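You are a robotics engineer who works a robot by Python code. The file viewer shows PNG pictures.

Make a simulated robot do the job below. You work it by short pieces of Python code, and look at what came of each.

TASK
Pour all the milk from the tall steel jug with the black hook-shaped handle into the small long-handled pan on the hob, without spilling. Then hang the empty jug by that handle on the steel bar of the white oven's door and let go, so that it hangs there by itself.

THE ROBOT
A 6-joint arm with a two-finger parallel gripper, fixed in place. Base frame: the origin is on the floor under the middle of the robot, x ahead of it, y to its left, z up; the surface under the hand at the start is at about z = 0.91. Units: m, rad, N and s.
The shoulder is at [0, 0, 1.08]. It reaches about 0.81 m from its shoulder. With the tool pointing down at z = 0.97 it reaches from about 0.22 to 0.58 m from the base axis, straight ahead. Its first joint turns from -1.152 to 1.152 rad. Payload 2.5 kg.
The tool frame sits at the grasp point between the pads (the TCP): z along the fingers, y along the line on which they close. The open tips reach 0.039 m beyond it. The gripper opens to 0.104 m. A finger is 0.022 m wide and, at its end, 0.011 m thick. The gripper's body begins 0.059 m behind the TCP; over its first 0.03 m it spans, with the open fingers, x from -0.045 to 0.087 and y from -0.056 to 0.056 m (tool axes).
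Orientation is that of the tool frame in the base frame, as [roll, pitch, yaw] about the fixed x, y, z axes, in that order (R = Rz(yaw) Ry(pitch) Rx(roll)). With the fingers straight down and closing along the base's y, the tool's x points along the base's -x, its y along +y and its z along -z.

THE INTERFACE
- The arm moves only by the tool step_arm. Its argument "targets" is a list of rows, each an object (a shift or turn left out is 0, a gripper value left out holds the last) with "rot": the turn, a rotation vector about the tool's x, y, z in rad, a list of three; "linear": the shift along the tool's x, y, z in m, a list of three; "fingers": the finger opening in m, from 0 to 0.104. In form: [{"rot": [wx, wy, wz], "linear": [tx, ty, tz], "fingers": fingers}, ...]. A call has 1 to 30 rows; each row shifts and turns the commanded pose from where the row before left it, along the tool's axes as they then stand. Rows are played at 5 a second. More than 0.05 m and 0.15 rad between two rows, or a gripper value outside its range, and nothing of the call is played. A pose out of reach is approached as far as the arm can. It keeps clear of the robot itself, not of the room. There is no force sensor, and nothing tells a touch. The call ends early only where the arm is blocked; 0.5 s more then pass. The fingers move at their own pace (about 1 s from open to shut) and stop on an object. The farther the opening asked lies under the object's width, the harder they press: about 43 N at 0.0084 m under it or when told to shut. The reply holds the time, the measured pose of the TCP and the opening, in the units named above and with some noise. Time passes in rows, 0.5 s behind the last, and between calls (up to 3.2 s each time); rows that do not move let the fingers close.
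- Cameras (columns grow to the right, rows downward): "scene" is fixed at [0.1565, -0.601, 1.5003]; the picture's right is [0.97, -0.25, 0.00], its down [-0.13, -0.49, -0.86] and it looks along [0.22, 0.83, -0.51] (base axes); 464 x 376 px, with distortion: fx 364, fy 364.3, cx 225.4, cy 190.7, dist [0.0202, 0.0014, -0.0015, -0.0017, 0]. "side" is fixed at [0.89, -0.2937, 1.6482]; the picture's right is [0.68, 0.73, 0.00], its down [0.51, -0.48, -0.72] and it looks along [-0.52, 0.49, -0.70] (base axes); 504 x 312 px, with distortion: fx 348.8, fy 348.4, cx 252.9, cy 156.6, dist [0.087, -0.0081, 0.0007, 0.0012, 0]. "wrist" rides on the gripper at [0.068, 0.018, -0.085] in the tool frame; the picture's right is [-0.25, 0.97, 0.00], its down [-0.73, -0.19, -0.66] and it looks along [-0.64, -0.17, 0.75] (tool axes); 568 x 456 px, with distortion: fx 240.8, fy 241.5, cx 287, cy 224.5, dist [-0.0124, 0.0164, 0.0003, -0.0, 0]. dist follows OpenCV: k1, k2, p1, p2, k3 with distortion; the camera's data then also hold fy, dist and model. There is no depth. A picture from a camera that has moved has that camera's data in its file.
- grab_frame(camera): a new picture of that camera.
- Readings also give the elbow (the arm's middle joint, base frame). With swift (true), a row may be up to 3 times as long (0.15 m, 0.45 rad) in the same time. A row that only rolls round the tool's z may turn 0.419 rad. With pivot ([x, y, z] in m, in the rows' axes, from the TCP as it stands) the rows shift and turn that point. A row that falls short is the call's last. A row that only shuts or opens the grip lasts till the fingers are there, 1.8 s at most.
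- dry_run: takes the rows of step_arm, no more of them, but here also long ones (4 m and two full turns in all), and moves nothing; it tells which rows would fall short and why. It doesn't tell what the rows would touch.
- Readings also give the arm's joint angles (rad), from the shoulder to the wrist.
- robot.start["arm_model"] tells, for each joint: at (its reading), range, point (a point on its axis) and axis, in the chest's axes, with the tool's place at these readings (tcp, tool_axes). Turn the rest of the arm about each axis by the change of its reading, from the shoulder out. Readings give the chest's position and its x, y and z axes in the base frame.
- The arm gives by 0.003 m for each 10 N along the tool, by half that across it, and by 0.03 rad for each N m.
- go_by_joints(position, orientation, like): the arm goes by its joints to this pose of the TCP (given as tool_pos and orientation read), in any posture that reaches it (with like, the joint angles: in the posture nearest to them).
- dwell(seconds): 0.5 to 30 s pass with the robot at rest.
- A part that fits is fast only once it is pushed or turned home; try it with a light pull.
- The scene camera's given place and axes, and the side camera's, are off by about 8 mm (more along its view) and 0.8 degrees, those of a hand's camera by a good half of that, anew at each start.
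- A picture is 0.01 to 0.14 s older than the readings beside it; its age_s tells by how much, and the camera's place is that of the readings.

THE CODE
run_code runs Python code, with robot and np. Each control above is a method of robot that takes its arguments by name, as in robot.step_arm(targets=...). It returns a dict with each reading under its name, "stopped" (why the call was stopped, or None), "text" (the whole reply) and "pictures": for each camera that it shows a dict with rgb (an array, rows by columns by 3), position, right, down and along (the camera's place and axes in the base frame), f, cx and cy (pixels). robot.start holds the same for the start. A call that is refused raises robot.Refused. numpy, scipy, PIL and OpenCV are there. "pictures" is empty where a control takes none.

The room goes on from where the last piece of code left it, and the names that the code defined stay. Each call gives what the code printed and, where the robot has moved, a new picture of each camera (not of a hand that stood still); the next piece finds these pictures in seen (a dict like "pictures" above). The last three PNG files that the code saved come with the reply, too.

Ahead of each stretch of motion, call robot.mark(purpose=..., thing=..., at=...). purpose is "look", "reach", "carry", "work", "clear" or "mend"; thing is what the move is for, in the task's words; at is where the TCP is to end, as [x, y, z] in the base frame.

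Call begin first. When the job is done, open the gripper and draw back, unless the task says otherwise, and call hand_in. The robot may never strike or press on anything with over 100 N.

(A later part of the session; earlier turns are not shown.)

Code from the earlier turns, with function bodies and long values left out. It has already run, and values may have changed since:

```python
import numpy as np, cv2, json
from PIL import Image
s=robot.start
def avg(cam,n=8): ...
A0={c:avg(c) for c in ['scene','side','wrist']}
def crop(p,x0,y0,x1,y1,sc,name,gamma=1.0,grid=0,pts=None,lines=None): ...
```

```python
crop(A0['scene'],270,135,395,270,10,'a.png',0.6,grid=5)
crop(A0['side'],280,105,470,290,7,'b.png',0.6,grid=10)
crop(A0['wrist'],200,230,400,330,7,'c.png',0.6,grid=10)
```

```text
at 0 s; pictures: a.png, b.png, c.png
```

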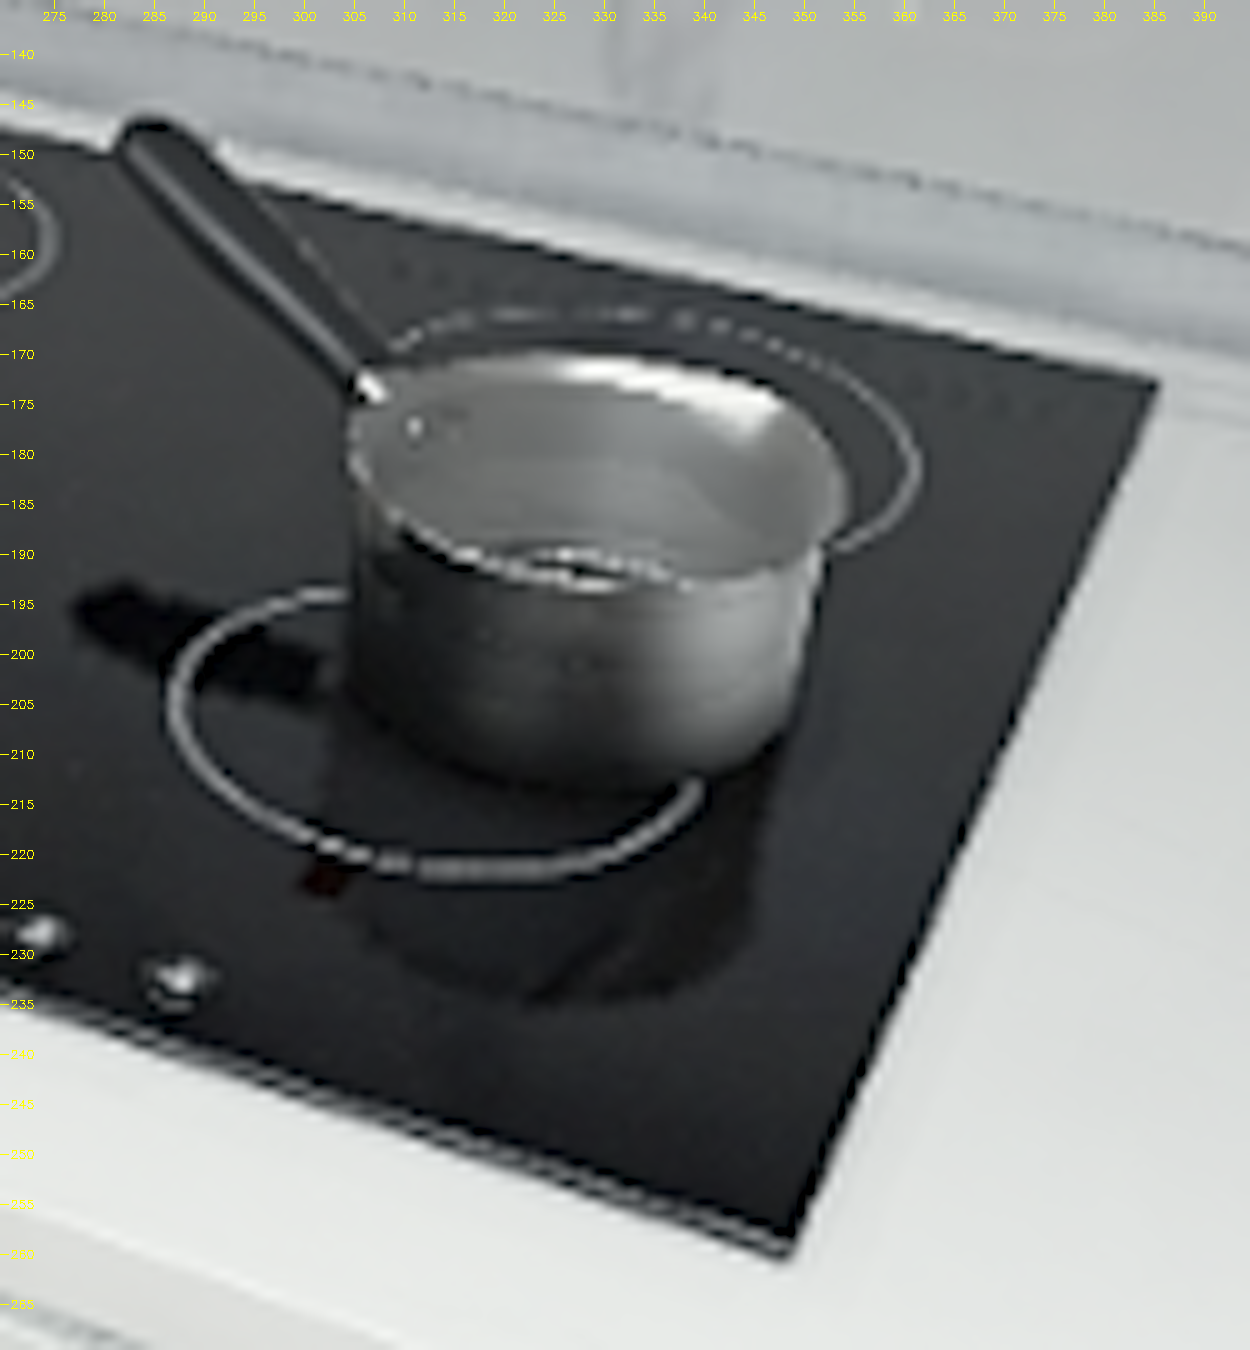

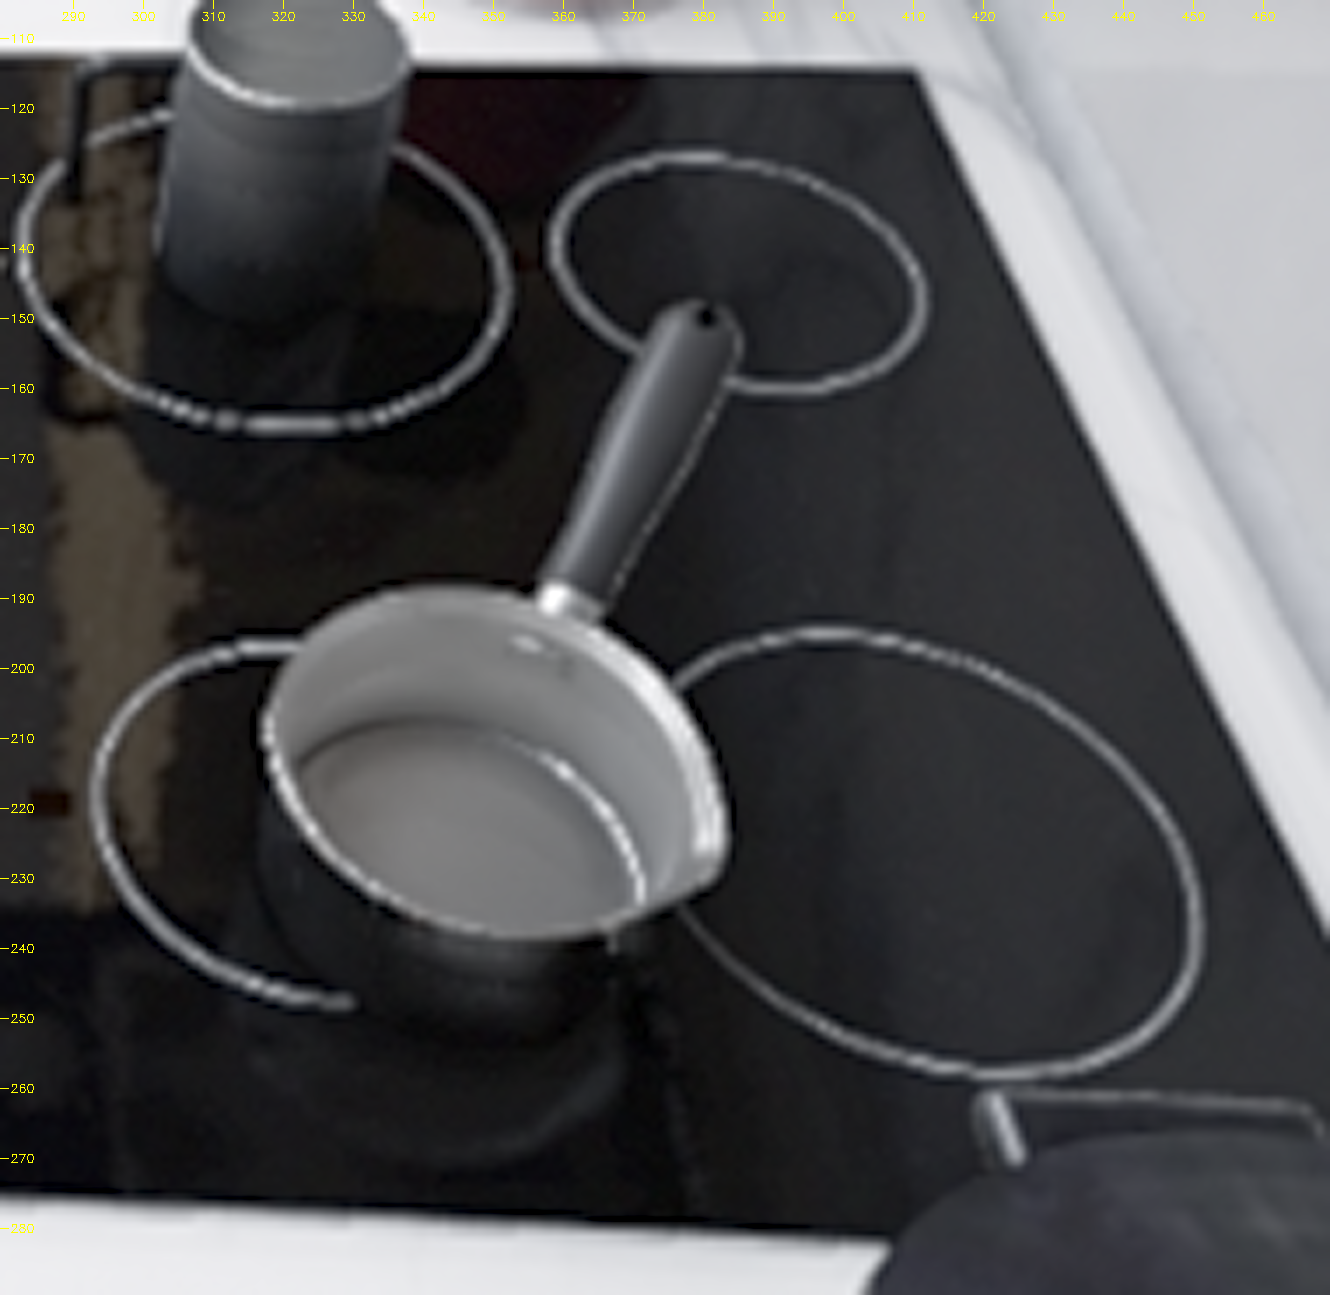

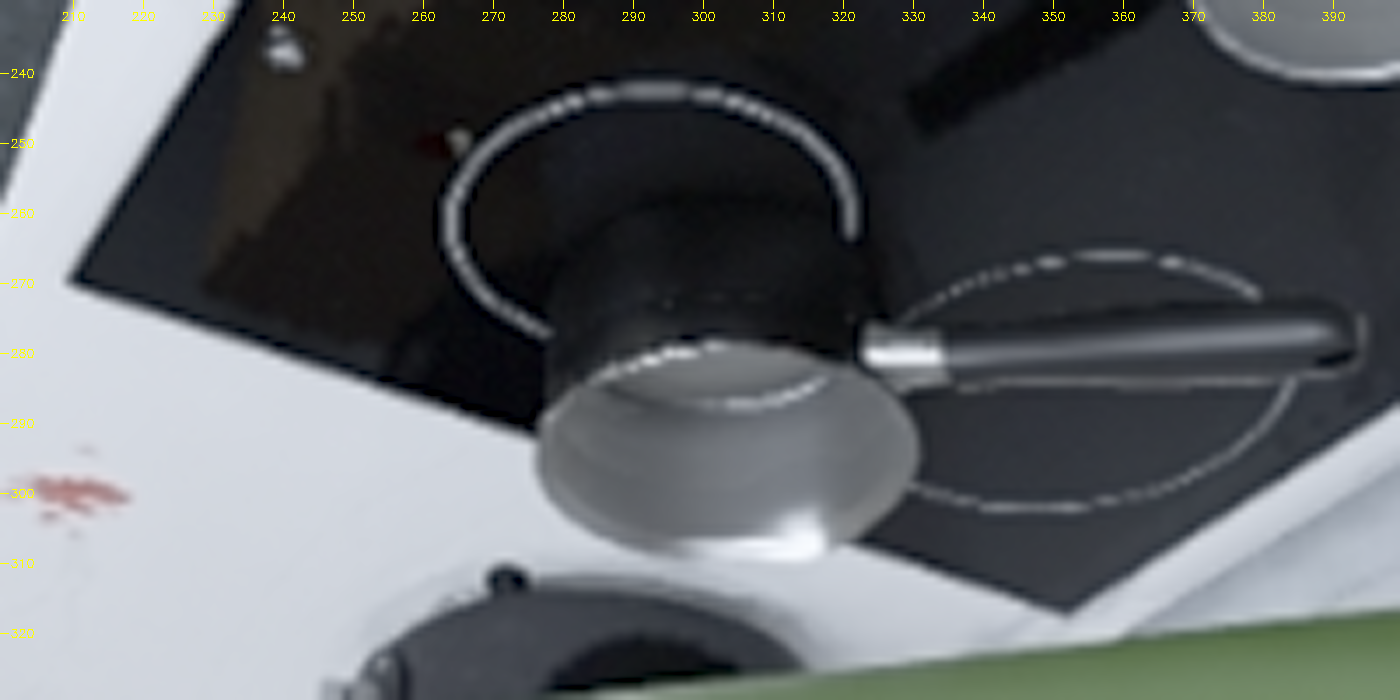

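```python
crop(A0['scene'],100,10,200,135,10,'a.png',0.8,grid=5)
crop(A0['side'],200,0,290,70,14,'b.png',0.8,grid=5)
crop(A0['wrist'],380,110,568,290,7,'c.png',0.8,grid=10)
```

```text
at 0 s; pictures: a.png, b.png, c.png
```

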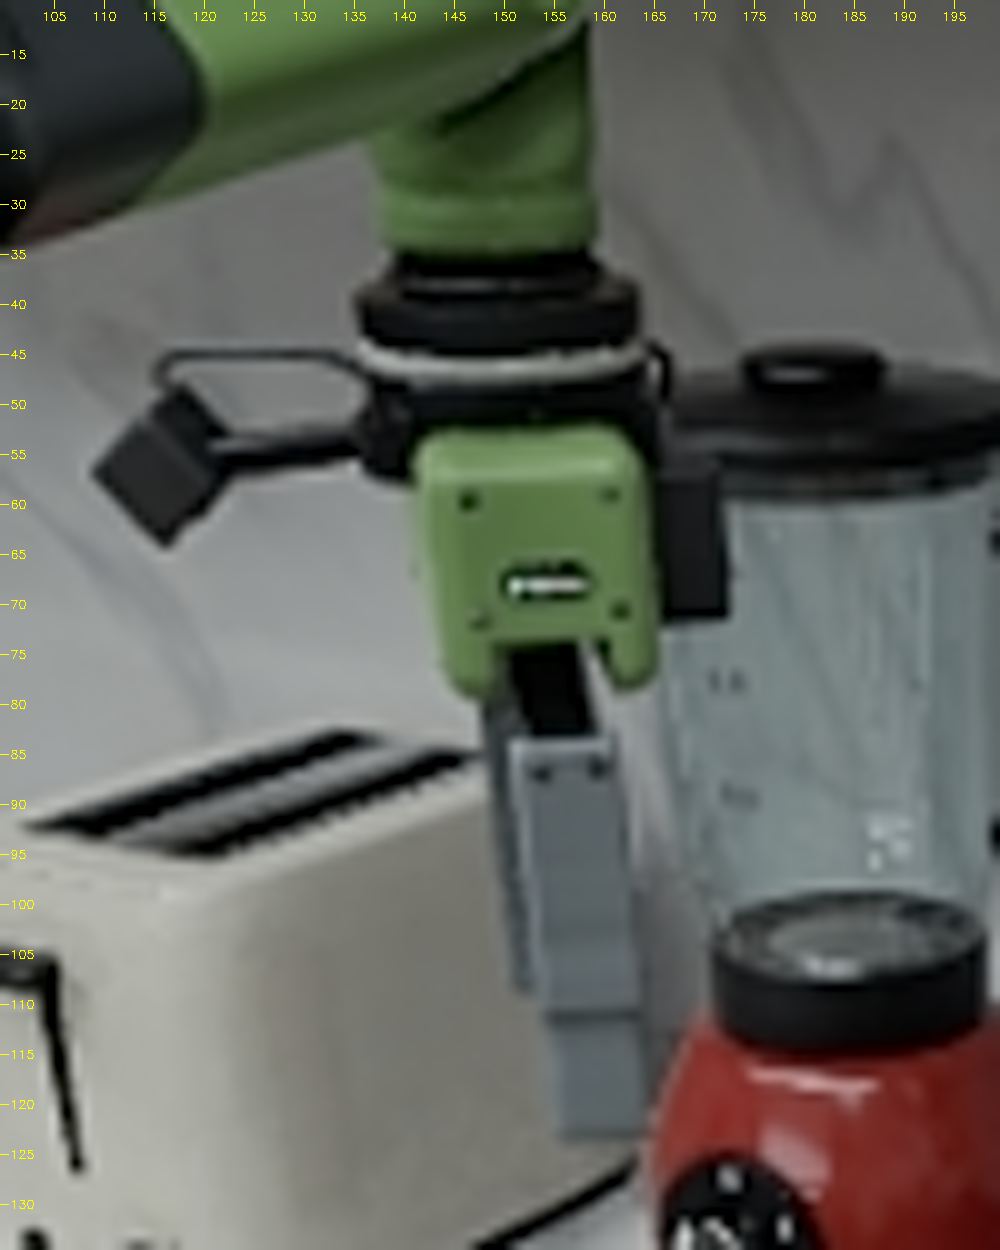

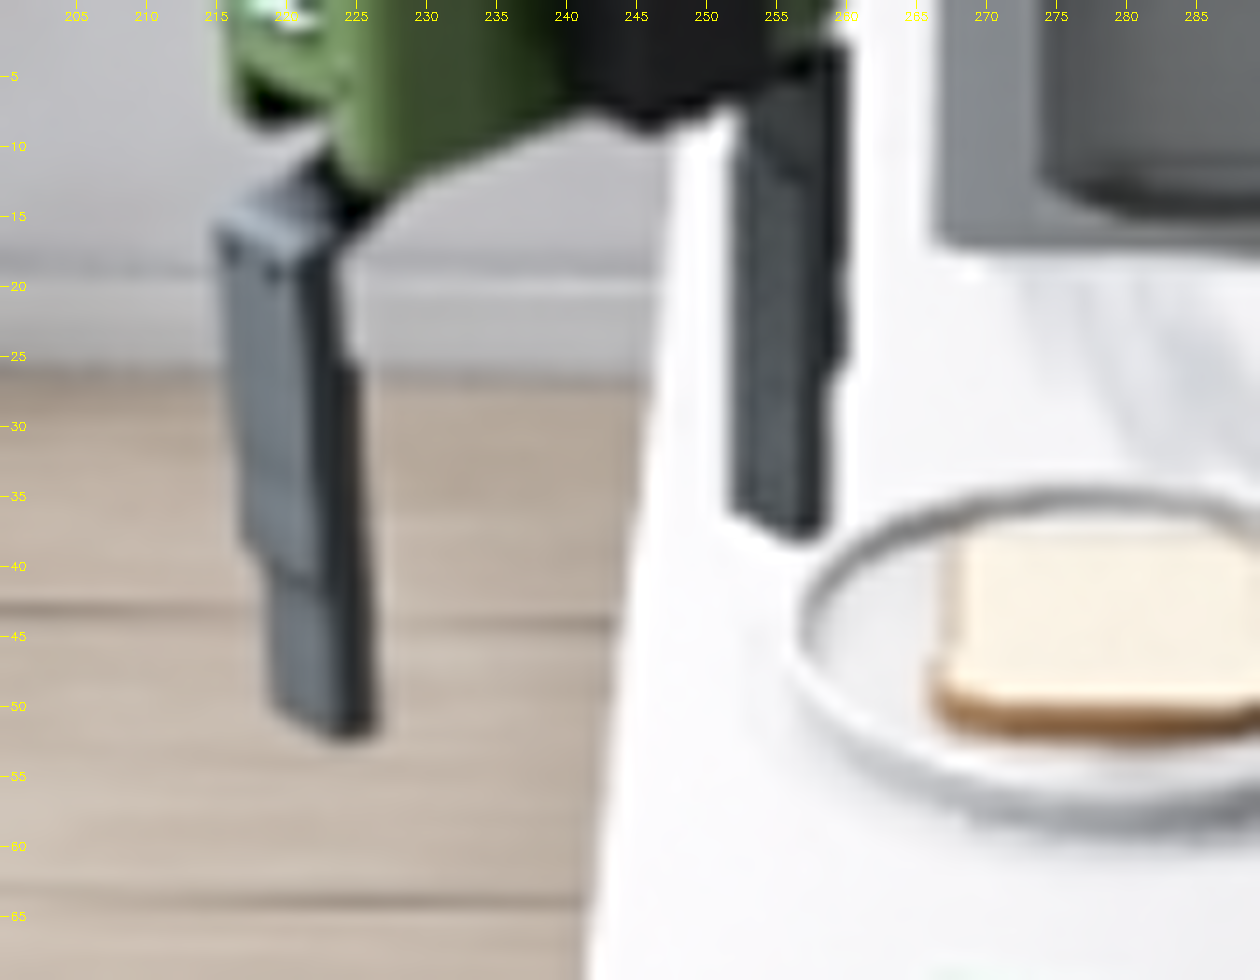

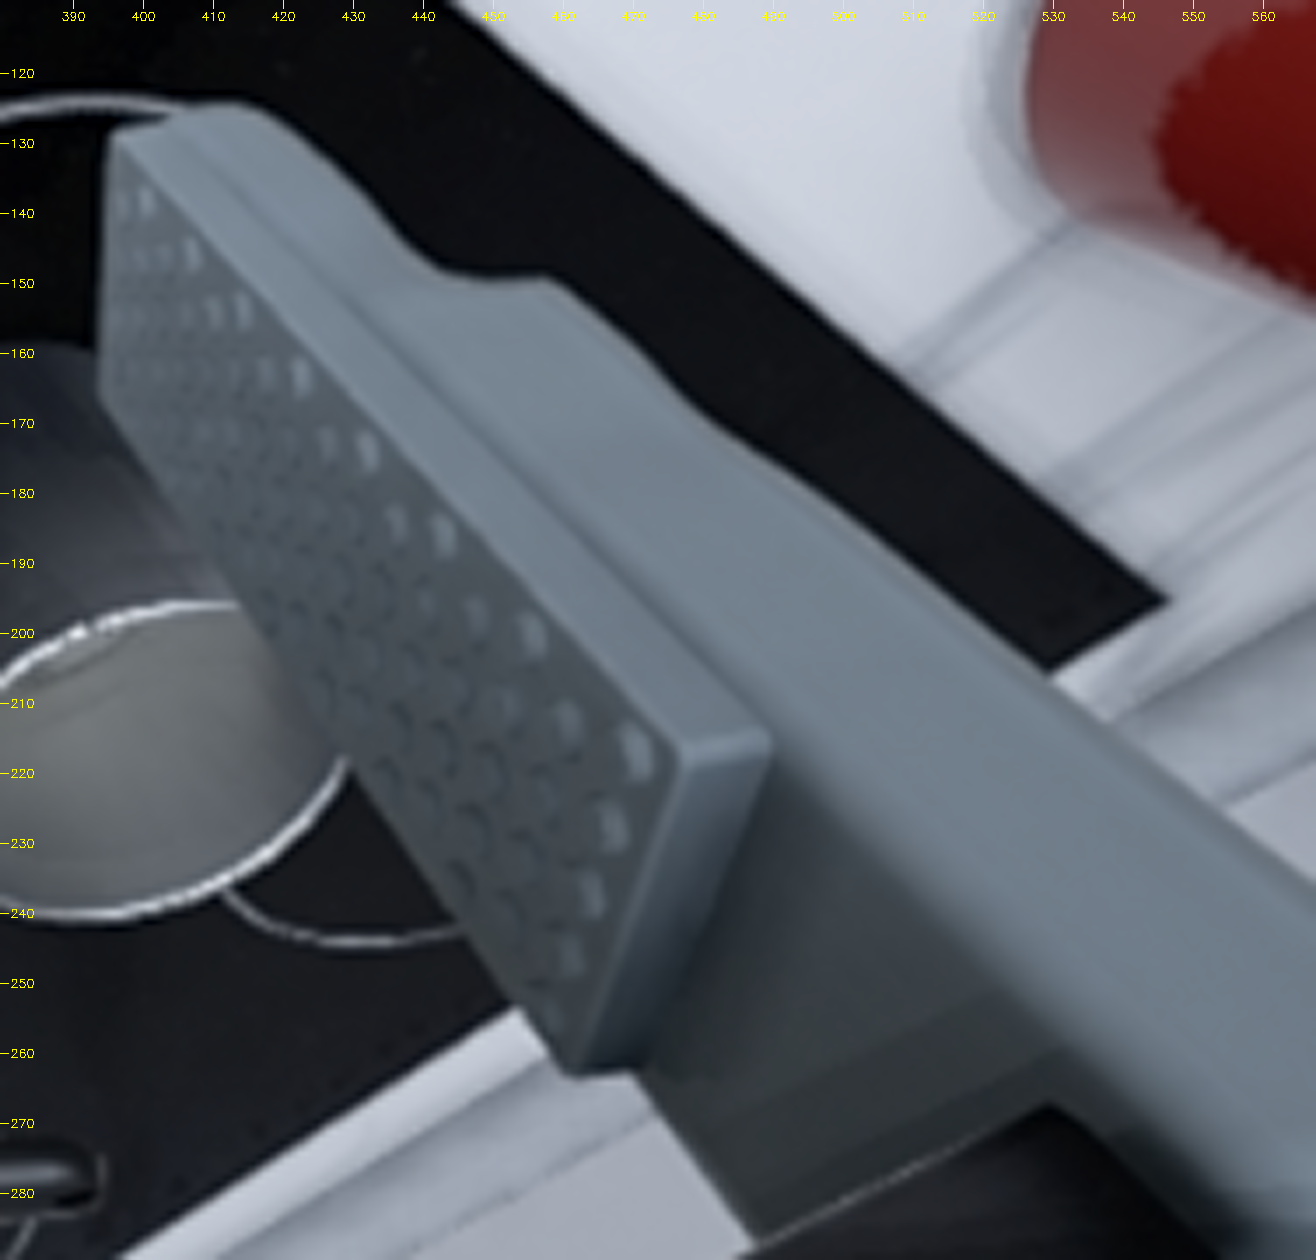

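```python
from scipy.spatial.transform import Rotation as Rot
from scipy.optimize import least_squares
def Rof(o): return Rot.from_euler('xyz',o).as_matrix()
class Cam:
    def __init__(s,p,pos=None,R=None):
        s.p=p
        s.pos=np.array(p['position'],float) if pos is None else pos
        if R is None:
            M=np.array([p['right'],p['down'],p['along']]).T
            U,_,V=np.linalg.svd(M); R=U@V
        s.R=R
        s.K=np.array([[p['f'],0,p['cx']],[0,p['fy'],p['cy']],[0,0,1.]]); s.d=np.array(p['dist'],float)
    def adj(s,d): return Cam(s.p,s.pos+s.R@d[:3],s.R@Rot.from_rotvec(d[3:]).as_matrix())
    def proj(s,X):
        X=np.atleast_2d(X); c=(X-s.pos)@s.R
        x=c[:,0]/c[:,2]; y=c[:,1]/c[:,2]; r2=x*x+y*y
        k1,k2,p1,p2,k3=s.d; f=1+k1*r2+k2*r2**2+k3*r2**3
        xd=x*f+2*p1*x*y+p2*(r2+2*x*x); yd=y*f+p1*(r2+2*y*y)+2*p2*x*y
        o=np.c_[s.K[0,0]*xd+s.K[0,2],s.K[1,1]*yd+s.K[1,2]]
        o[c[:,2]<0.005]=np.nan if False else o[c[:,2]<0.005]
        return o
    def ray(s,uv):
        n=cv2.undistortPoints(np.array(uv,float).reshape(-1,1,2),s.K,s.d).reshape(-1,2)
        d=np.c_[n,np.ones(len(n))]@s.R.T
        return d/np.linalg.norm(d,axis=1)[:,None]
    def onz(s,uv,z):
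        d=s.ray(uv); return s.pos+d*((z-s.pos[2])/d[:,2])[:,None]
    def onplane(s,uv,p0,n):
        d=s.ray(uv); return s.pos+d*(((p0-s.pos)@n)/(d@n))[:,None]
def tri(obs):
    Aa=np.zeros((3,3));b=np.zeros(3)
    for c,uv in obs:
        d=c.ray(uv)[0];M=np.eye(3)-np.outer(d,d);Aa+=M;b+=M@c.pos
    X=np.linalg.solve(Aa,b)
    return X,[np.round(c.proj(X)[0]-uv,1) for c,uv in obs]
C0={k:Cam(A0[k]) for k in A0}
pts={
'FL':dict(scene=(155.8,195.6),side=(257.6,112.0),wrist=(354.3,32.3)),
'FR':dict(scene=(348.7,259.6),side=(249.8,274.6),wrist=(209.0,269.7)),
'BL':dict(scene=(235,139.5),side=(410.3,114.3),wrist=(546.8,195.3)),
'BR':dict(scene=(385.8,172.6),wrist=(352.2,317.6)),
'i0':dict(scene=(204.3,205.7),side=(262.8,143.3),wrist=(301.2,145.0)),
'i1':dict(scene=(216.2,208.9),side=(263.5,152.3),wrist=(290,163.7)),
'i2':dict(scene=(228,212.9),side=(262.5,162),wrist=(278.5,179.5)),
'i3':dict(scene=(246.8,219.3),side=(262.0,177.1),wrist=(264.3,201.5)),
'i4':dict(scene=(259.8,223.3),side=(261.8,188),wrist=(255.5,214.3)),
'i5':dict(scene=(273.7,227.8),side=(261.3,199.8),wrist=(247.8,226.2)),
'i6':dict(scene=(287.7,232.4),side=(261,212.2),wrist=(240.2,236.8)),
'barL':dict(scene=(146.8,271.6),side=(222.8,159),wrist=(265.8,10.5)),
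'barR':dict(scene=(303,342),side=(205,290.3)),
'knobL':dict(scene=(171.5,250.6),side=(227.7,156.5),wrist=(256,71)),
'knobR':dict(scene=(281.3,295.0),side=(215.5,247)),
'hooktip':dict(scene=(212.2,184.3),side=(289.3,132.7),wrist=(345.8,166.5)),
'hookroot':dict(scene=(219.6,157.2),wrist=(375.5,202)),
'hookbend':dict(scene=(213,162.3),side=(291.8,114.2),wrist=(357,191.5)),
}
for k,o in pts.items():
    X,r=tri([(C0[c],uv) for c,uv in o.items()]); print(k,np.round(X,4),r)
T0=np.array(s['tool_pos']);R0=Rof(s['orientation'])
# fingers
F=np.array([[sx*0.011,sy*0.052,0.039] for sx in(-1,1) for sy in (-1,1)]+[[sx*0.011,sy*0.063,0.039] for sx in(-1,1) for sy in (-1,1)])
for c in C0: print(c,np.round(np.c_[F,C0[c].proj(F@R0.T+T0)],3))
crop(A0['wrist'],70,160,240,360,7,'c.png',0.8,grid=10)
```

```text
FL [0.1929 0.3785 0.9223] [array([-0.4, -0.5]), array([-0.7,  0.7]), array([1.6, 1. ])]
FR [ 0.6057 -0.0374  0.916 ] [array([-0.8,  2.6]), array([-0.2, -1.1]), array([1. , 2.1])]
BL [0.5523 0.7369 0.9214] [array([0.6, 0.6]), array([-1.6,  1. ]), array([5.4, 1.4])]
BR [0.9551 0.3157 0.9225] [array([-1. ,  1.9]), array([0.8, 2.2])]
i0 [0.3226 0.2784 0.9251] [array([-0.7, -0. ]), array([-0.4,  0.4]), array([0.9, 1.3])]
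i1 [0.3521 0.2518 0.9249] [array([-0.6,  0.2]), array([-0.6,  0.3]), array([1.2, 1.4])]
i2 [0.3789 0.2224 0.9244] [array([-0.7,  0.6]), array([-0.4, -0. ]), array([1. , 1.6])]
i3 [0.4209 0.1799 0.9236] [array([-0.8,  0.6]), array([-0.3,  0. ]), array([0.8, 1.5])]
i4 [0.4488 0.1516 0.9236] [array([-0.8,  1. ]), array([-0.4, -0.1]), array([1. , 1.7])]
i5 [0.4773 0.1229 0.9229] [array([-1. ,  1.2]), array([-0.2, -0.2]), array([0.8, 1.8])]
i6 [0.505  0.0942 0.9225] [array([-1. ,  1.5]), array([-0.4, -0.3]), array([1.1, 2. ])]
barL [0.1366 0.2591 0.7344] [array([-0.5, -0.9]), array([0.1, 0.8]), array([-0.6, -0.4])]
barR [ 0.487  -0.0913  0.7337] [array([0.4, 0.5]), array([ 0.2, -0.5])]
knobL [0.2121 0.2243 0.8255] [array([-0.9, -0.4]), array([-0.1,  0.5]), array([0.3, 1. ])]
knobR [ 0.453  -0.0196  0.8272] [array([0.7, 0.9]), array([ 0.3, -1. ])]
hooktip [0.365  0.3464 0.9541] [array([ 0.1, -0.2]), array([-1.2,  0.6]), array([2. , 0.6])]
hookroot [0.3934 0.3719 1.0278] [array([-0.4,  0.5]), array([0.4, 1.2])]
hookbend [0.3683 0.348  1.0265] [array([-0.1,  0. ]), array([-0.7,  0.5]), array([1.6, 1. ])]
scene [[-1.10000e-02 -5.20000e-02  3.90000e-02  1.66677e+02  1.24318e+02]
 [-1.10000e-02  5.20000e-02  3.90000e-02  1.61770e+02  1.10660e+02]
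 [ 1.10000e-02 -5.20000e-02  3.90000e-02  1.57243e+02  1.25119e+02]
 [ 1.10000e-02  5.20000e-02  3.90000e-02  1.53173e+02  1.11313e+02]
 [-1.10000e-02 -6.30000e-02  3.90000e-02  1.67253e+02  1.25924e+02]
 [-1.10000e-02  6.30000e-02  3.90000e-02  1.61303e+02  1.09360e+02]
 [ 1.10000e-02 -6.30000e-02  3.90000e-02  1.57722e+02  1.26743e+02]
 [ 1.10000e-02  6.30000e-02  3.90000e-02  1.52785e+02  1.09999e+02]]
side [[-1.10000e-02 -5.20000e-02  3.90000e-02  2.26125e+02  5.72030e+01]
 [-1.10000e-02  5.20000e-02  3.90000e-02  2.55174e+02  4.43040e+01]
 [ 1.10000e-02 -5.20000e-02  3.90000e-02  2.20728e+02  5.41390e+01]
 [ 1.10000e-02  5.20000e-02  3.90000e-02  2.49725e+02  4.15590e+01]
 [-1.10000e-02 -6.30000e-02  3.90000e-02  2.22865e+02  5.86420e+01]
 [-1.10000e-02  6.30000e-02  3.90000e-02  2.58073e+02  4.30080e+01]
 [ 1.10000e-02 -6.30000e-02  3.90000e-02  2.17475e+02  5.55410e+01]
 [ 1.10000e-02  6.30000e-02  3.90000e-02  2.52620e+02  4.02950e+01]]
wrist [[-1.10000e-02 -5.20000e-02  3.90000e-02  2.14765e+02  2.09132e+02]
 [-1.10000e-02  5.20000e-02  3.90000e-02  3.81621e+02  1.72487e+02]
 [ 1.10000e-02 -5.20000e-02  3.90000e-02  1.98124e+02  1.80181e+02]
 [ 1.10000e-02  5.20000e-02  3.90000e-02  3.81456e+02  1.35339e+02]
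 [-1.10000e-02 -6.30000e-02  3.90000e-02  1.99305e+02  2.12545e+02]
 [-1.10000e-02  6.30000e-02  3.90000e-02  4.01720e+02  1.68086e+02]
 [ 1.10000e-02 -6.30000e-02  3.90000e-02  1.81371e+02  1.84307e+02]
 [ 1.10000e-02  6.30000e-02  3.90000e-02  4.03888e+02  1.29861e+02]]
at 0 s; pictures: c.png
```

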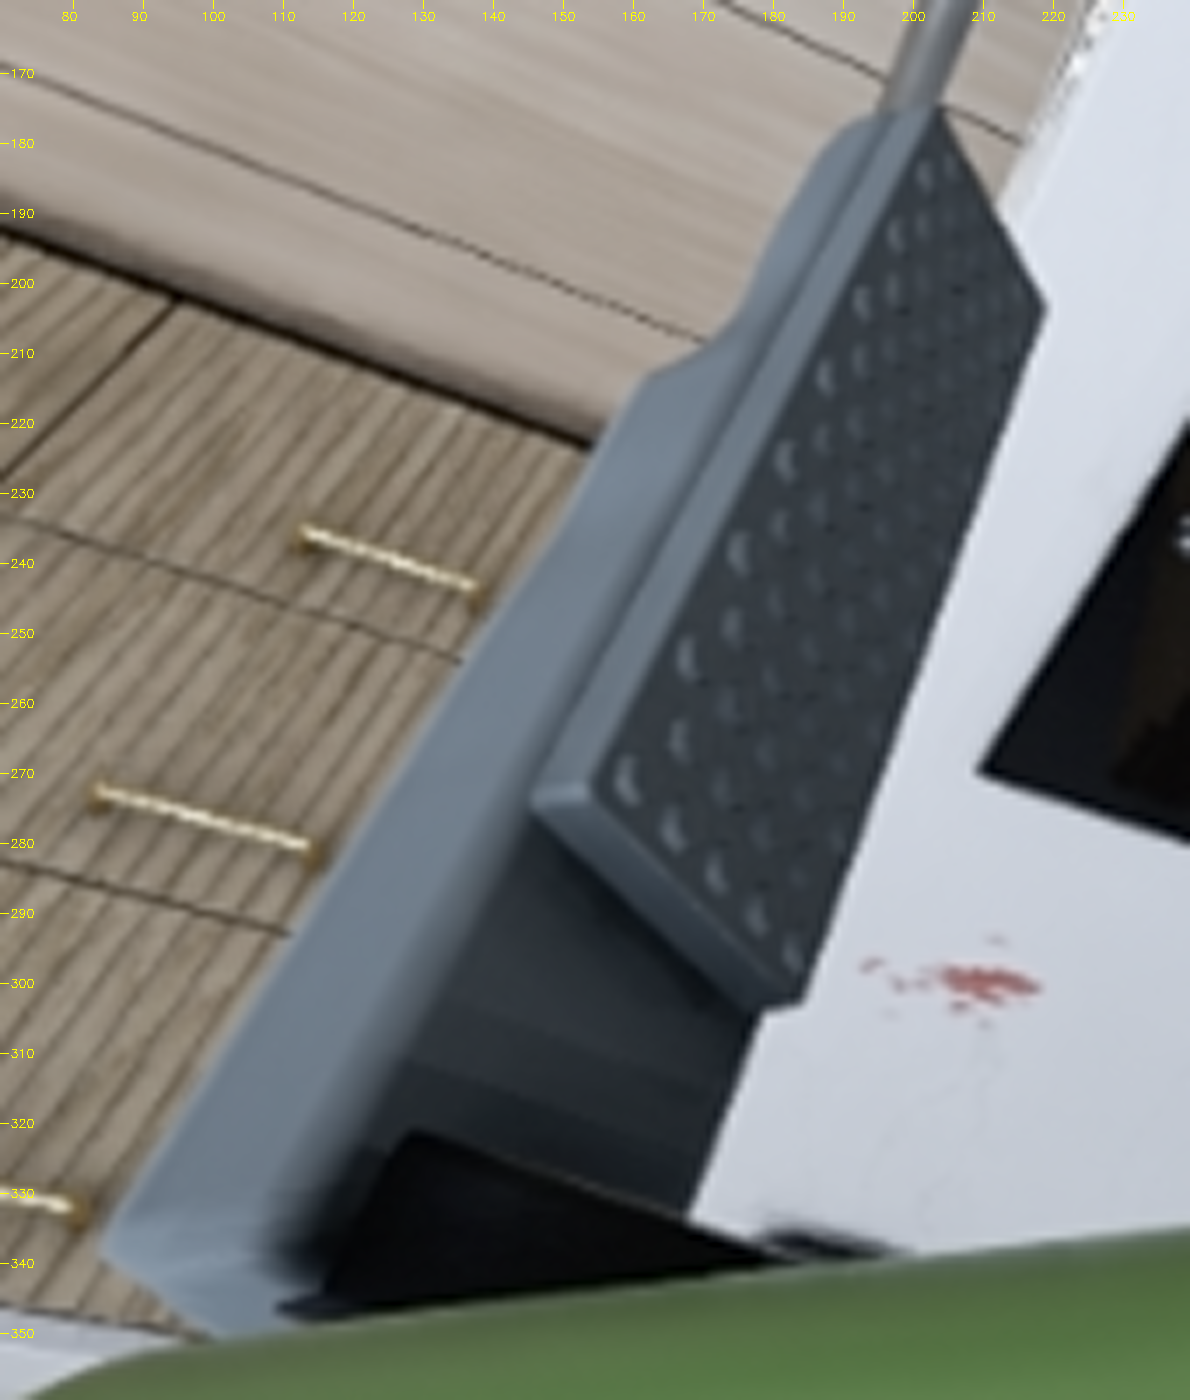

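```python
crop(A0['scene'],20,200,130,330,9,'a.png',0.8,grid=5)
crop(A0['side'],85,60,175,160,11,'b.png',0.8,grid=5)
crop(A0['scene'],40,15,110,80,12,'c.png',0.8,grid=5)
```

```text
at 0 s; pictures: a.png, b.png, c.png
```

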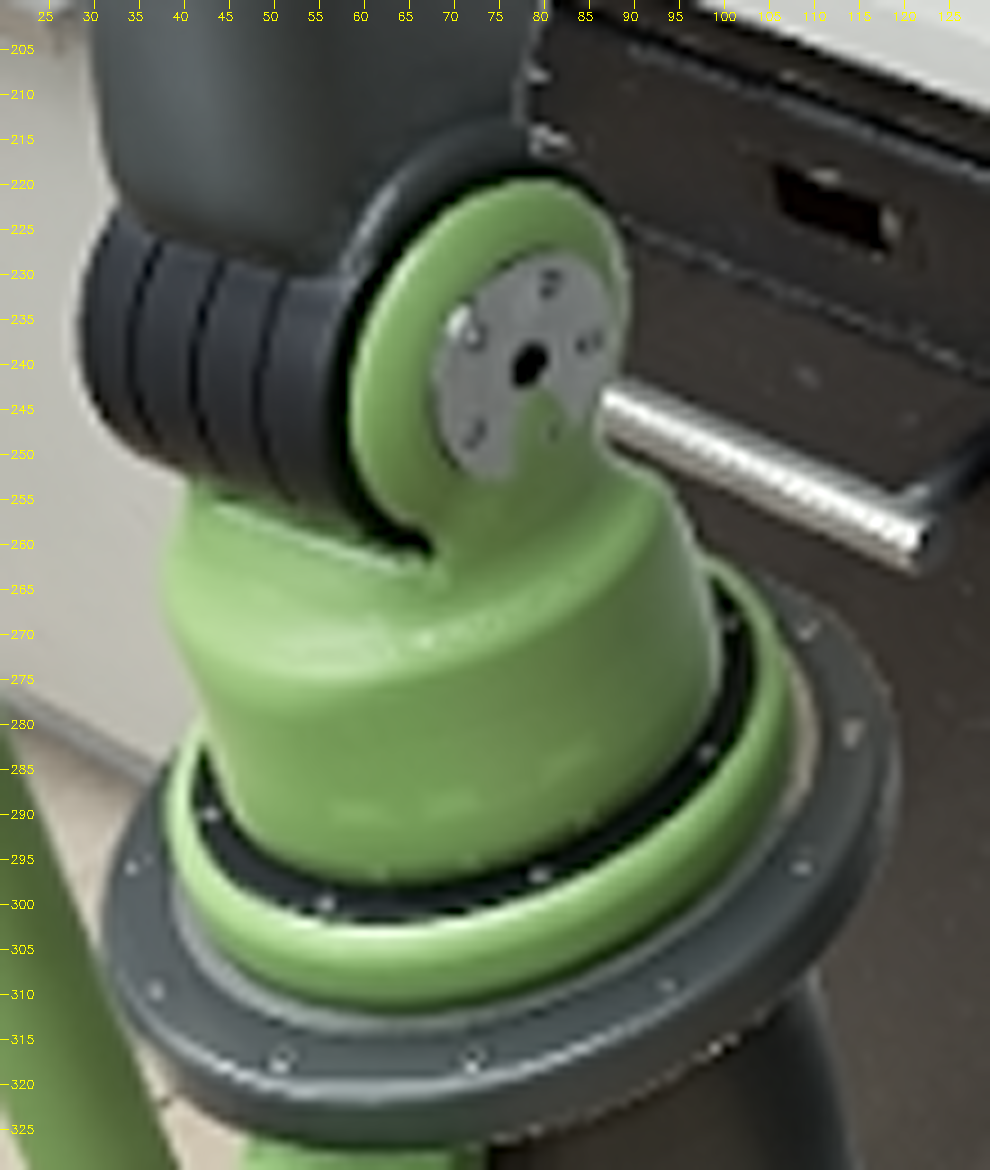

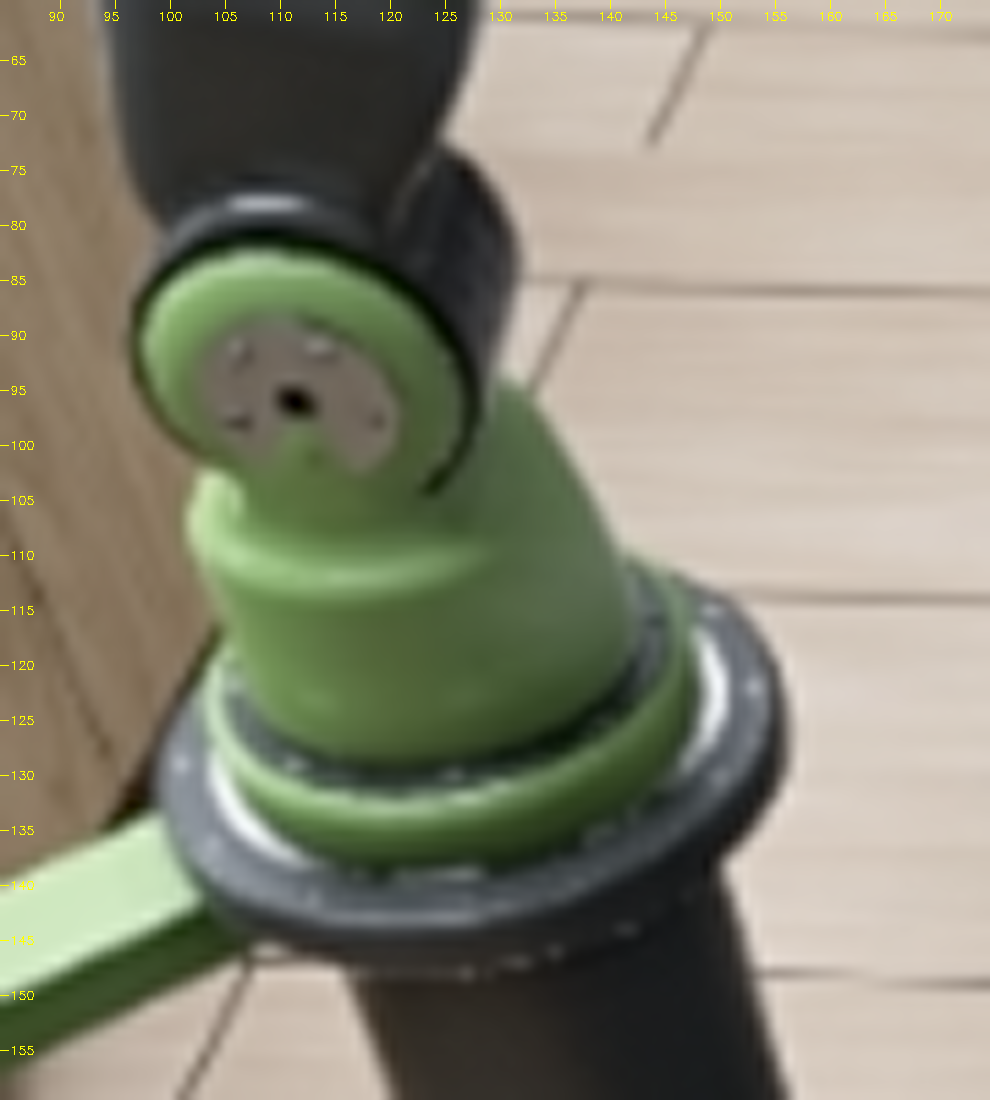

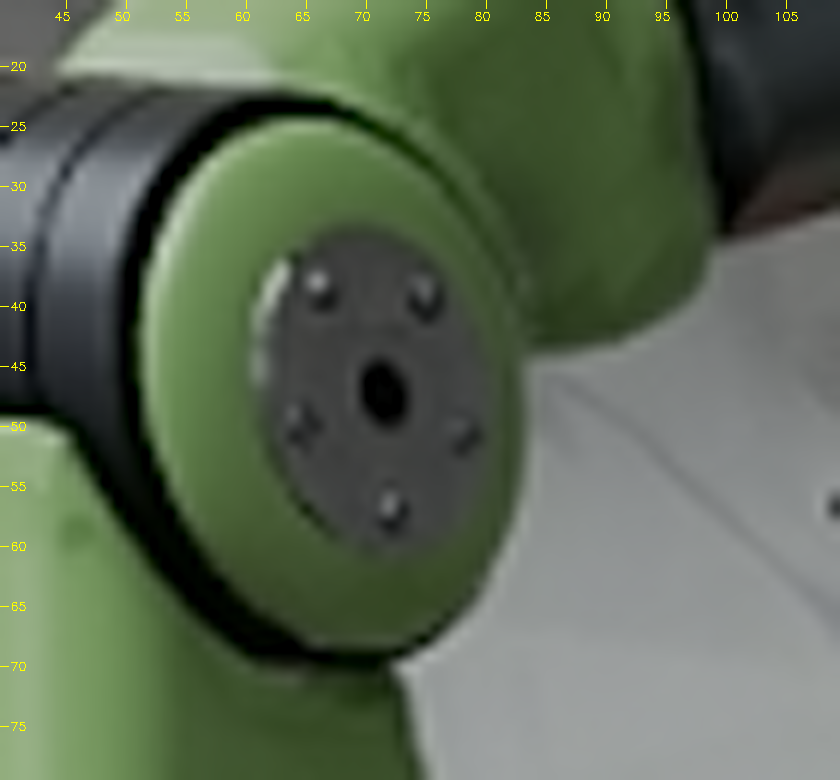

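```python
names=['scene','side','wrist']
planar=['FL','FR','BL','BR']+['i%d'%i for i in range(7)]
keys=list(pts)
X0=np.array([tri([(C0[c],uv) for c,uv in pts[k].items()])[0] for k in keys])
ax=np.array([-0.7831,0.6219,0])
def res(x,show=False):
    C={n:C0[n].adj(x[6*i:6*i+6]) for i,n in enumerate(names)}
    zh,t1,t2,zp,hw,ho,tip=x[18:25]; X=x[25:].reshape(-1,3)
    r=[]
    for i,n in enumerate(names):
        k=0.6 if n=='wrist' else 1
        r+=list(x[6*i:6*i+3]/(k*np.array([.005,.005,.009])))+list(x[6*i+3:6*i+6]/(k*np.radians(0.6)))
    for k,Xk in zip(keys,X):
        sg=0.4 if k in planar else 0.9
        for c,uv in pts[k].items():
            e=C[c].proj(Xk)[0]-uv; r+=list(e/sg)
            if show and np.abs(e).max()>0.6: print(k,c,e.round(1))
        if k in planar: r.append((Xk[2]-zh)/0.001)
    r.append((zh-0.915)/0.006)
    r.append((X[keys.index('barL')][2]-X[keys.index('barR')][2])/0.001)
    def add(c,Xw,uv,sg,nm):
        e=C[c].proj(Xw)[0]-uv; r.extend(e/sg)
        if show: print(nm,c,e.round(1))
    add('scene',np.array([0,0,1.08])+t1*ax,(78.4,240.2),0.6,'sh'); add('side',np.array([0,0,1.08])+t1*ax,(111.3,96),0.6,'sh')
    add('scene',np.array([0.0558,0.0703,1.3988])+t2*ax,(71.5,47.2),0.8,'el')
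    W=lambda *v: T0+R0@np.array(v)
    add('wrist',W(-hw,-ho,tip),(219,203.7),1,'p');add('wrist',W(-hw,ho,tip),(393.3,166.5),1,'p')
    add('wrist',W(hw,-ho,tip),(203.7,174.3),1,'p');add('wrist',W(hw,ho,tip),(395.3,128.3),1,'p')
    add('wrist',W(-hw,-ho,zp),(184,303),1,'p');add('wrist',W(-hw,ho,zp),(461,263.8),1,'p')
    add('wrist',W(hw,-ho,zp),(153.3,273.3),1,'p');add('wrist',W(hw,ho,zp),(477,217),1,'p')
    add('side',W(-hw,-ho,tip),(226.6,52),0.8,'t');add('side',W(-hw,ho,tip),(256.3,38.7),0.8,'t');add('side',W(hw,ho,tip),(251.5,36.2),0.8,'t')
    add('scene',W(0,-ho-0.008,tip),(160.2,123.3),1,'t');add('scene',W(hw,ho,tip),(151,109),1,'t')
    r+=[(hw-0.011)/0.0005,(ho-0.052)/0.0006,(tip-0.039)/0.0007]
    return np.array(r)
x0=np.r_[np.zeros(18),0.918,-0.04,-0.04,-0.01,0.011,0.052,0.039,X0.ravel()]
sol=least_squares(res,x0,x_scale=0.01)
x=sol.x; res(x,True); print('cost',sol.cost,len(sol.fun)-len(x))
for i,n in enumerate(names): print(n,(x[6*i:6*i+3]*1000).round(1),np.degrees(x[6*i+3:6*i+6]).round(2))
print(x[18:25].round(4))
cov=np.linalg.inv(sol.jac.T@sol.jac); sd=np.sqrt(np.diag(cov))
XP=dict(zip(keys,x[25:].reshape(-1,3)))
for k,sdk in zip(keys,sd[25:].reshape(-1,3)): print(k,XP[k].round(4),(sdk*1000).round(1))
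ADJ={n:x[6*i:6*i+6].copy() for i,n in enumerate(names)}
C={n:C0[n].adj(ADJ[n]) for n in names}
```

```text
FR wrist [0.  0.7]
barL scene [ 1.2 -0.4]
barL side [0.7 0.8]
barL wrist [-0.4 -0.8]
hooktip scene [ 0.7 -0.5]
sh scene [-0.1 -0. ]
sh side [-0.2  0.3]
el scene [ 0.  -0.2]
p wrist [ 0.4 -0.1]
p wrist [ 0.5 -0.7]
p wrist [-0.3  0.1]
p wrist [ 0.1 -0.3]
p wrist [0.4 0.8]
p wrist [-0.5 -0.1]
p wrist [-0.1 -0.1]
p wrist [-0.2  0.2]
t side [ 0.3 -0.2]
t side [0.3 0.1]
t side [-0.2 -0.1]
t scene [-0.1 -0. ]
t scene [-0.  -0.2]
cost 24.85022861049097 87
scene [ 2.3  4.5 -7. ] [-0.23  0.22  0.28]
side [-1.2  3.3  7.5] [-0.47 -0.09 -0.15]
wrist [-5.   1.5  3. ] [-0.62  0.15 -0.21]
[ 0.9179 -0.0427 -0.0332 -0.0302  0.0107  0.0527  0.0389]
FL [0.1975 0.3708 0.9164] [1.1 1.  1.5]
FR [ 0.6118 -0.0458  0.9158] [1.9 1.6 1.5]
BL [0.5561 0.7269 0.9172] [2.1 3.  1.7]
BR [0.9696 0.3111 0.9175] [3.7 2.8 1.7]
i0 [0.3288 0.2708 0.9184] [1.1 1.  1.4]
i1 [0.3583 0.2438 0.9186] [1.2 1.1 1.4]
i2 [0.3852 0.2143 0.9185] [1.3 1.1 1.4]
i3 [0.4274 0.1717 0.9185] [1.4 1.2 1.4]
i4 [0.4553 0.1433 0.9188] [1.4 1.3 1.4]
i5 [0.4837 0.1146 0.9187] [1.5 1.3 1.4]
i6 [0.5114 0.0859 0.9187] [1.6 1.4 1.5]
barL [0.1439 0.2514 0.7249] [1.8 1.8 3. ]
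barR [ 0.4904 -0.0982  0.7248] [2.6 2.4 3. ]
knobL [0.2182 0.2163 0.8184] [1.6 1.6 2.9]
knobR [ 0.4566 -0.0257  0.8183] [2.4 2.7 3.7]
hooktip [0.3713 0.3383 0.9486] [1.8 1.7 2.5]
hookroot [0.4011 0.3677 1.0215] [2.6 1.9 3.1]
hookbend [0.3745 0.341  1.0208] [1.7 1.5 2.2]
at 0 s; pictures: none, as the robot has not moved
```

```python
th=np.linspace(0,2*np.pi,721)
def circ(c,r,th=th): return np.c_[c[0]+r*np.cos(th),c[1]+r*np.sin(th),c[2]+0*th]
def fitc(obs,p0,fixz=None):
    def f(p):
        r=[]
        for cam,uvs in obs:
            z=p[2] if fixz is None else fixz
            Q=cam.onz(uvs,z); d=np.linalg.norm(Q-cam.pos,axis=1)
            r+=list((np.linalg.norm(Q[:,:2]-p[:2],axis=1)-p[3]))
        return np.array(r)
    so=least_squares(f,p0); return so.x,so.fun
jr=[(C['scene'],[(213.2,147.5),(215.5,150.7),(220,152.4),(226,153),(232,152.8),(237,151.3),(241,147.5),(226,142.3),(218,143.5)]),
(C['side'],[(306.7,109),(308,113),(312,117),(318,119),(325,119.6),(332,118.3),(337.5,113),(320,101),(312,102.5),(308,105.7)]),
(C['wrist'],[(413,196),(405,196.2),(396,198.2),(386,202.5),(379,207.4),(373,214),(369.4,224),(371,231.5),(377,237.2),(385,239.8),(393,240.2),(402,238.8),(411,235.5),(418,231),(424,225.7),(428.5,219)])]
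J,e=fitc(jr,[0.43,0.39,1.03,0.04]);print('jug rim',J.round(4),(e*1000).round(1))
jb=[(C['wrist'],[(392,159),(384,158),(375,159.5),(367,163),(360,169),(356,176)]),(C['scene'],[(215,183.5),(220,186),(226,186.8)]),(C['side'],[(303,145),(308,148.7),(315,150.5)])]
Jb,e=fitc(jb,J,fixz=0.918);print('jug base',Jb.round(4),(e*1000).round(1))
for cam,uv in jb: print(np.linalg.norm(cam.onz(uv,0.918)[:,:2]-J[:2],axis=1).round(4))
pr=[(C['scene'],[(304.8,179),(309,186),(316,190),(328,193),(340,192.8),(325,169.8),(315,170.8)]),
(C['side'],[(317.7,209),(319.5,216),(324,223),(333,231),(343,236.4),(355,238.5),(344,188),(332,190.5),(322,197),(366,193.5),(376,203.5)]),
(C['wrist'],[(276,295),(279,286.5),(286,282.7),(296,279.8),(305,278.6),(315,280),(325,284.5),(331,293.5),(280,302.5),(290,307.5)])]
PN,e=fitc(pr,[0.62,0.17,0.99,0.06]);print('pan rim',PN.round(4),(e*1000).round(1))
print('pan handle end',tri([(C['scene'],(284,147.5)),(C['side'],(380,148.5)),(C['wrist'],(393,277.5))]))
print('pan handle root',tri([(C['scene'],(307,173)),(C['side'],(361,191.5)),(C['wrist'],(325,280.5))]))
print('pan spout',tri([(C['scene'],(354.3,185.5)),(C['side'],(382.5,228)),(C['wrist'],(313,309.5))]))
print('jug spout',C['side'].onz([(332.5,104)],J[2]),C['scene'].onz([(236,142.8)],J[2]))
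n=np.array([1,1,0])/2**.5;u=np.array([1,-1,0])/2**.5;ez=np.array([0,0,1.])
ab=lambda X:np.round(np.c_[np.atleast_2d(X)@n,np.atleast_2d(X)@u,np.atleast_2d(X)[:,2]],4)
for k in XP: print(k,ab(XP[k]))
print('jug',ab(J[:3]),'pan',ab(PN[:3]))
print('counter edge',ab(C['side'].onz([(232.7,145),(226,200),(214.5,300),(246,25)],0.912)),ab(C['wrist'].onz([(305,5),(266,82),(216,187)],0.912)))
print('post L on door',ab(tri([(C['scene'],(163,263.8)),(C['wrist'],(282.5,39))])[0]))
print('post R on door',ab(C['scene'].onz([(302.7,324.5),(163,263.8)],0.725)))
for k in ['hooktip','hookroot','hookbend']:
    d=XP[k][:2]-J[:2]; print(k,np.linalg.norm(d).round(4),np.degrees(np.arctan2(d[1],d[0])).round(1),XP[k][2]-0.918)
```

```text
jug rim [0.4334 0.3988 1.0368 0.0439] [-0.3 -0.1 -0.4 -1.8 -0.8 -1.8 -0.9 -4.3 -2.1 -1.  -1.   0.7 -0.5 -0.9
 -0.5 -0.4  0.3  0.1 -1.   1.8  1.3  0.8  0.8  0.9  1.   1.   1.2  1.
  0.7  0.7  0.9  1.2  0.8  1.2  1.4]
jug base [ 0.4333  0.4    -0.1563  0.0447] [ 0.4 -0.   0.1  0.8  0.9  0.3 -0.7 -1.9 -3.1  2.9  1.5 -0.9]
[0.0459 0.0451 0.0448 0.0451 0.0448 0.0439]
[0.0438 0.042  0.0405]
[0.0464 0.045  0.0427]
pan rim [0.6817 0.1986 0.9879 0.0694] [-2.  -0.7  0.3  0.5 -1.2  0.1 -1.4  0.6  0.  -0.8 -0.9  0.7  0.7  1.
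 -1.1 -0.3  4.5  1.5  0.4  3.2  0.8 -0.3  1.  -0.5 -2.1 -1.8 -0.3 -1.7]
pan handle end (array([0.62492333, 0.40359919, 1.01237429]), [array([-0.9, -0.2]), array([0.3, 0.9]), array([-0.2,  0.7])])
pan handle root (array([0.65502503, 0.26813224, 0.97894613]), [array([1.9, 0.9]), array([-4.8,  0.1]), array([4.6, 1.8])])
pan spout (array([0.76277126, 0.20553059, 0.97737626]), [array([-2.6, -6.1]), array([-1.2,  7.4]), array([-0.9, -2. ])])
jug spout [[0.43540454 0.44366613 1.03676793]] [[0.4699262  0.42540995 1.03676793]]
FL [[ 0.4019 -0.1225  0.9164]]
FR [[0.4002 0.465  0.9158]]
BL [[ 0.9072 -0.1207  0.9172]]
BR [[0.9056 0.4656 0.9175]]
i0 [[0.4239 0.041  0.9184]]
i1 [[0.4258 0.081  0.9186]]
i2 [[0.4239 0.1209 0.9185]]
i3 [[0.4237 0.1809 0.9185]]
i4 [[0.4232 0.2206 0.9188]]
i5 [[0.4231 0.261  0.9187]]
i6 [[0.4223 0.3009 0.9187]]
barL [[ 0.2796 -0.076   0.7249]]
barR [[0.2773 0.4162 0.7248]]
knobL [[0.3072 0.0013 0.8184]]
knobR [[0.3047 0.3411 0.8183]]
hooktip [[0.5017 0.0233 0.9486]]
hookroot [[0.5436 0.0237 1.0215]]
hookbend [[0.5059 0.0237 1.0208]]
jug [[0.5884 0.0245 1.0368]] pan [[0.6225 0.3416 0.9879]]
counter edge [[ 0.3306  0.0443  0.912 ]
 [ 0.3294  0.2592  0.912 ]
 [ 0.3298  0.5212  0.912 ]
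 [ 0.33   -0.7984  0.912 ]] [[ 0.3315 -0.1117  0.912 ]
 [ 0.3279 -0.0117  0.912 ]
 [ 0.3263  0.2031  0.912 ]]
post L on door [[ 0.3275 -0.0559  0.7263]]
post R on door [[ 0.3252  0.3982  0.725 ]
 [ 0.3281 -0.0573  0.725 ]]
hooktip 0.0867 -135.8 0.030588913498418524
hookroot 0.0448 -136.0 0.10350873088556478
hookbend 0.0825 -135.5 0.1028346775743364
at 0 s; pictures: none, as the robot has not moved
```

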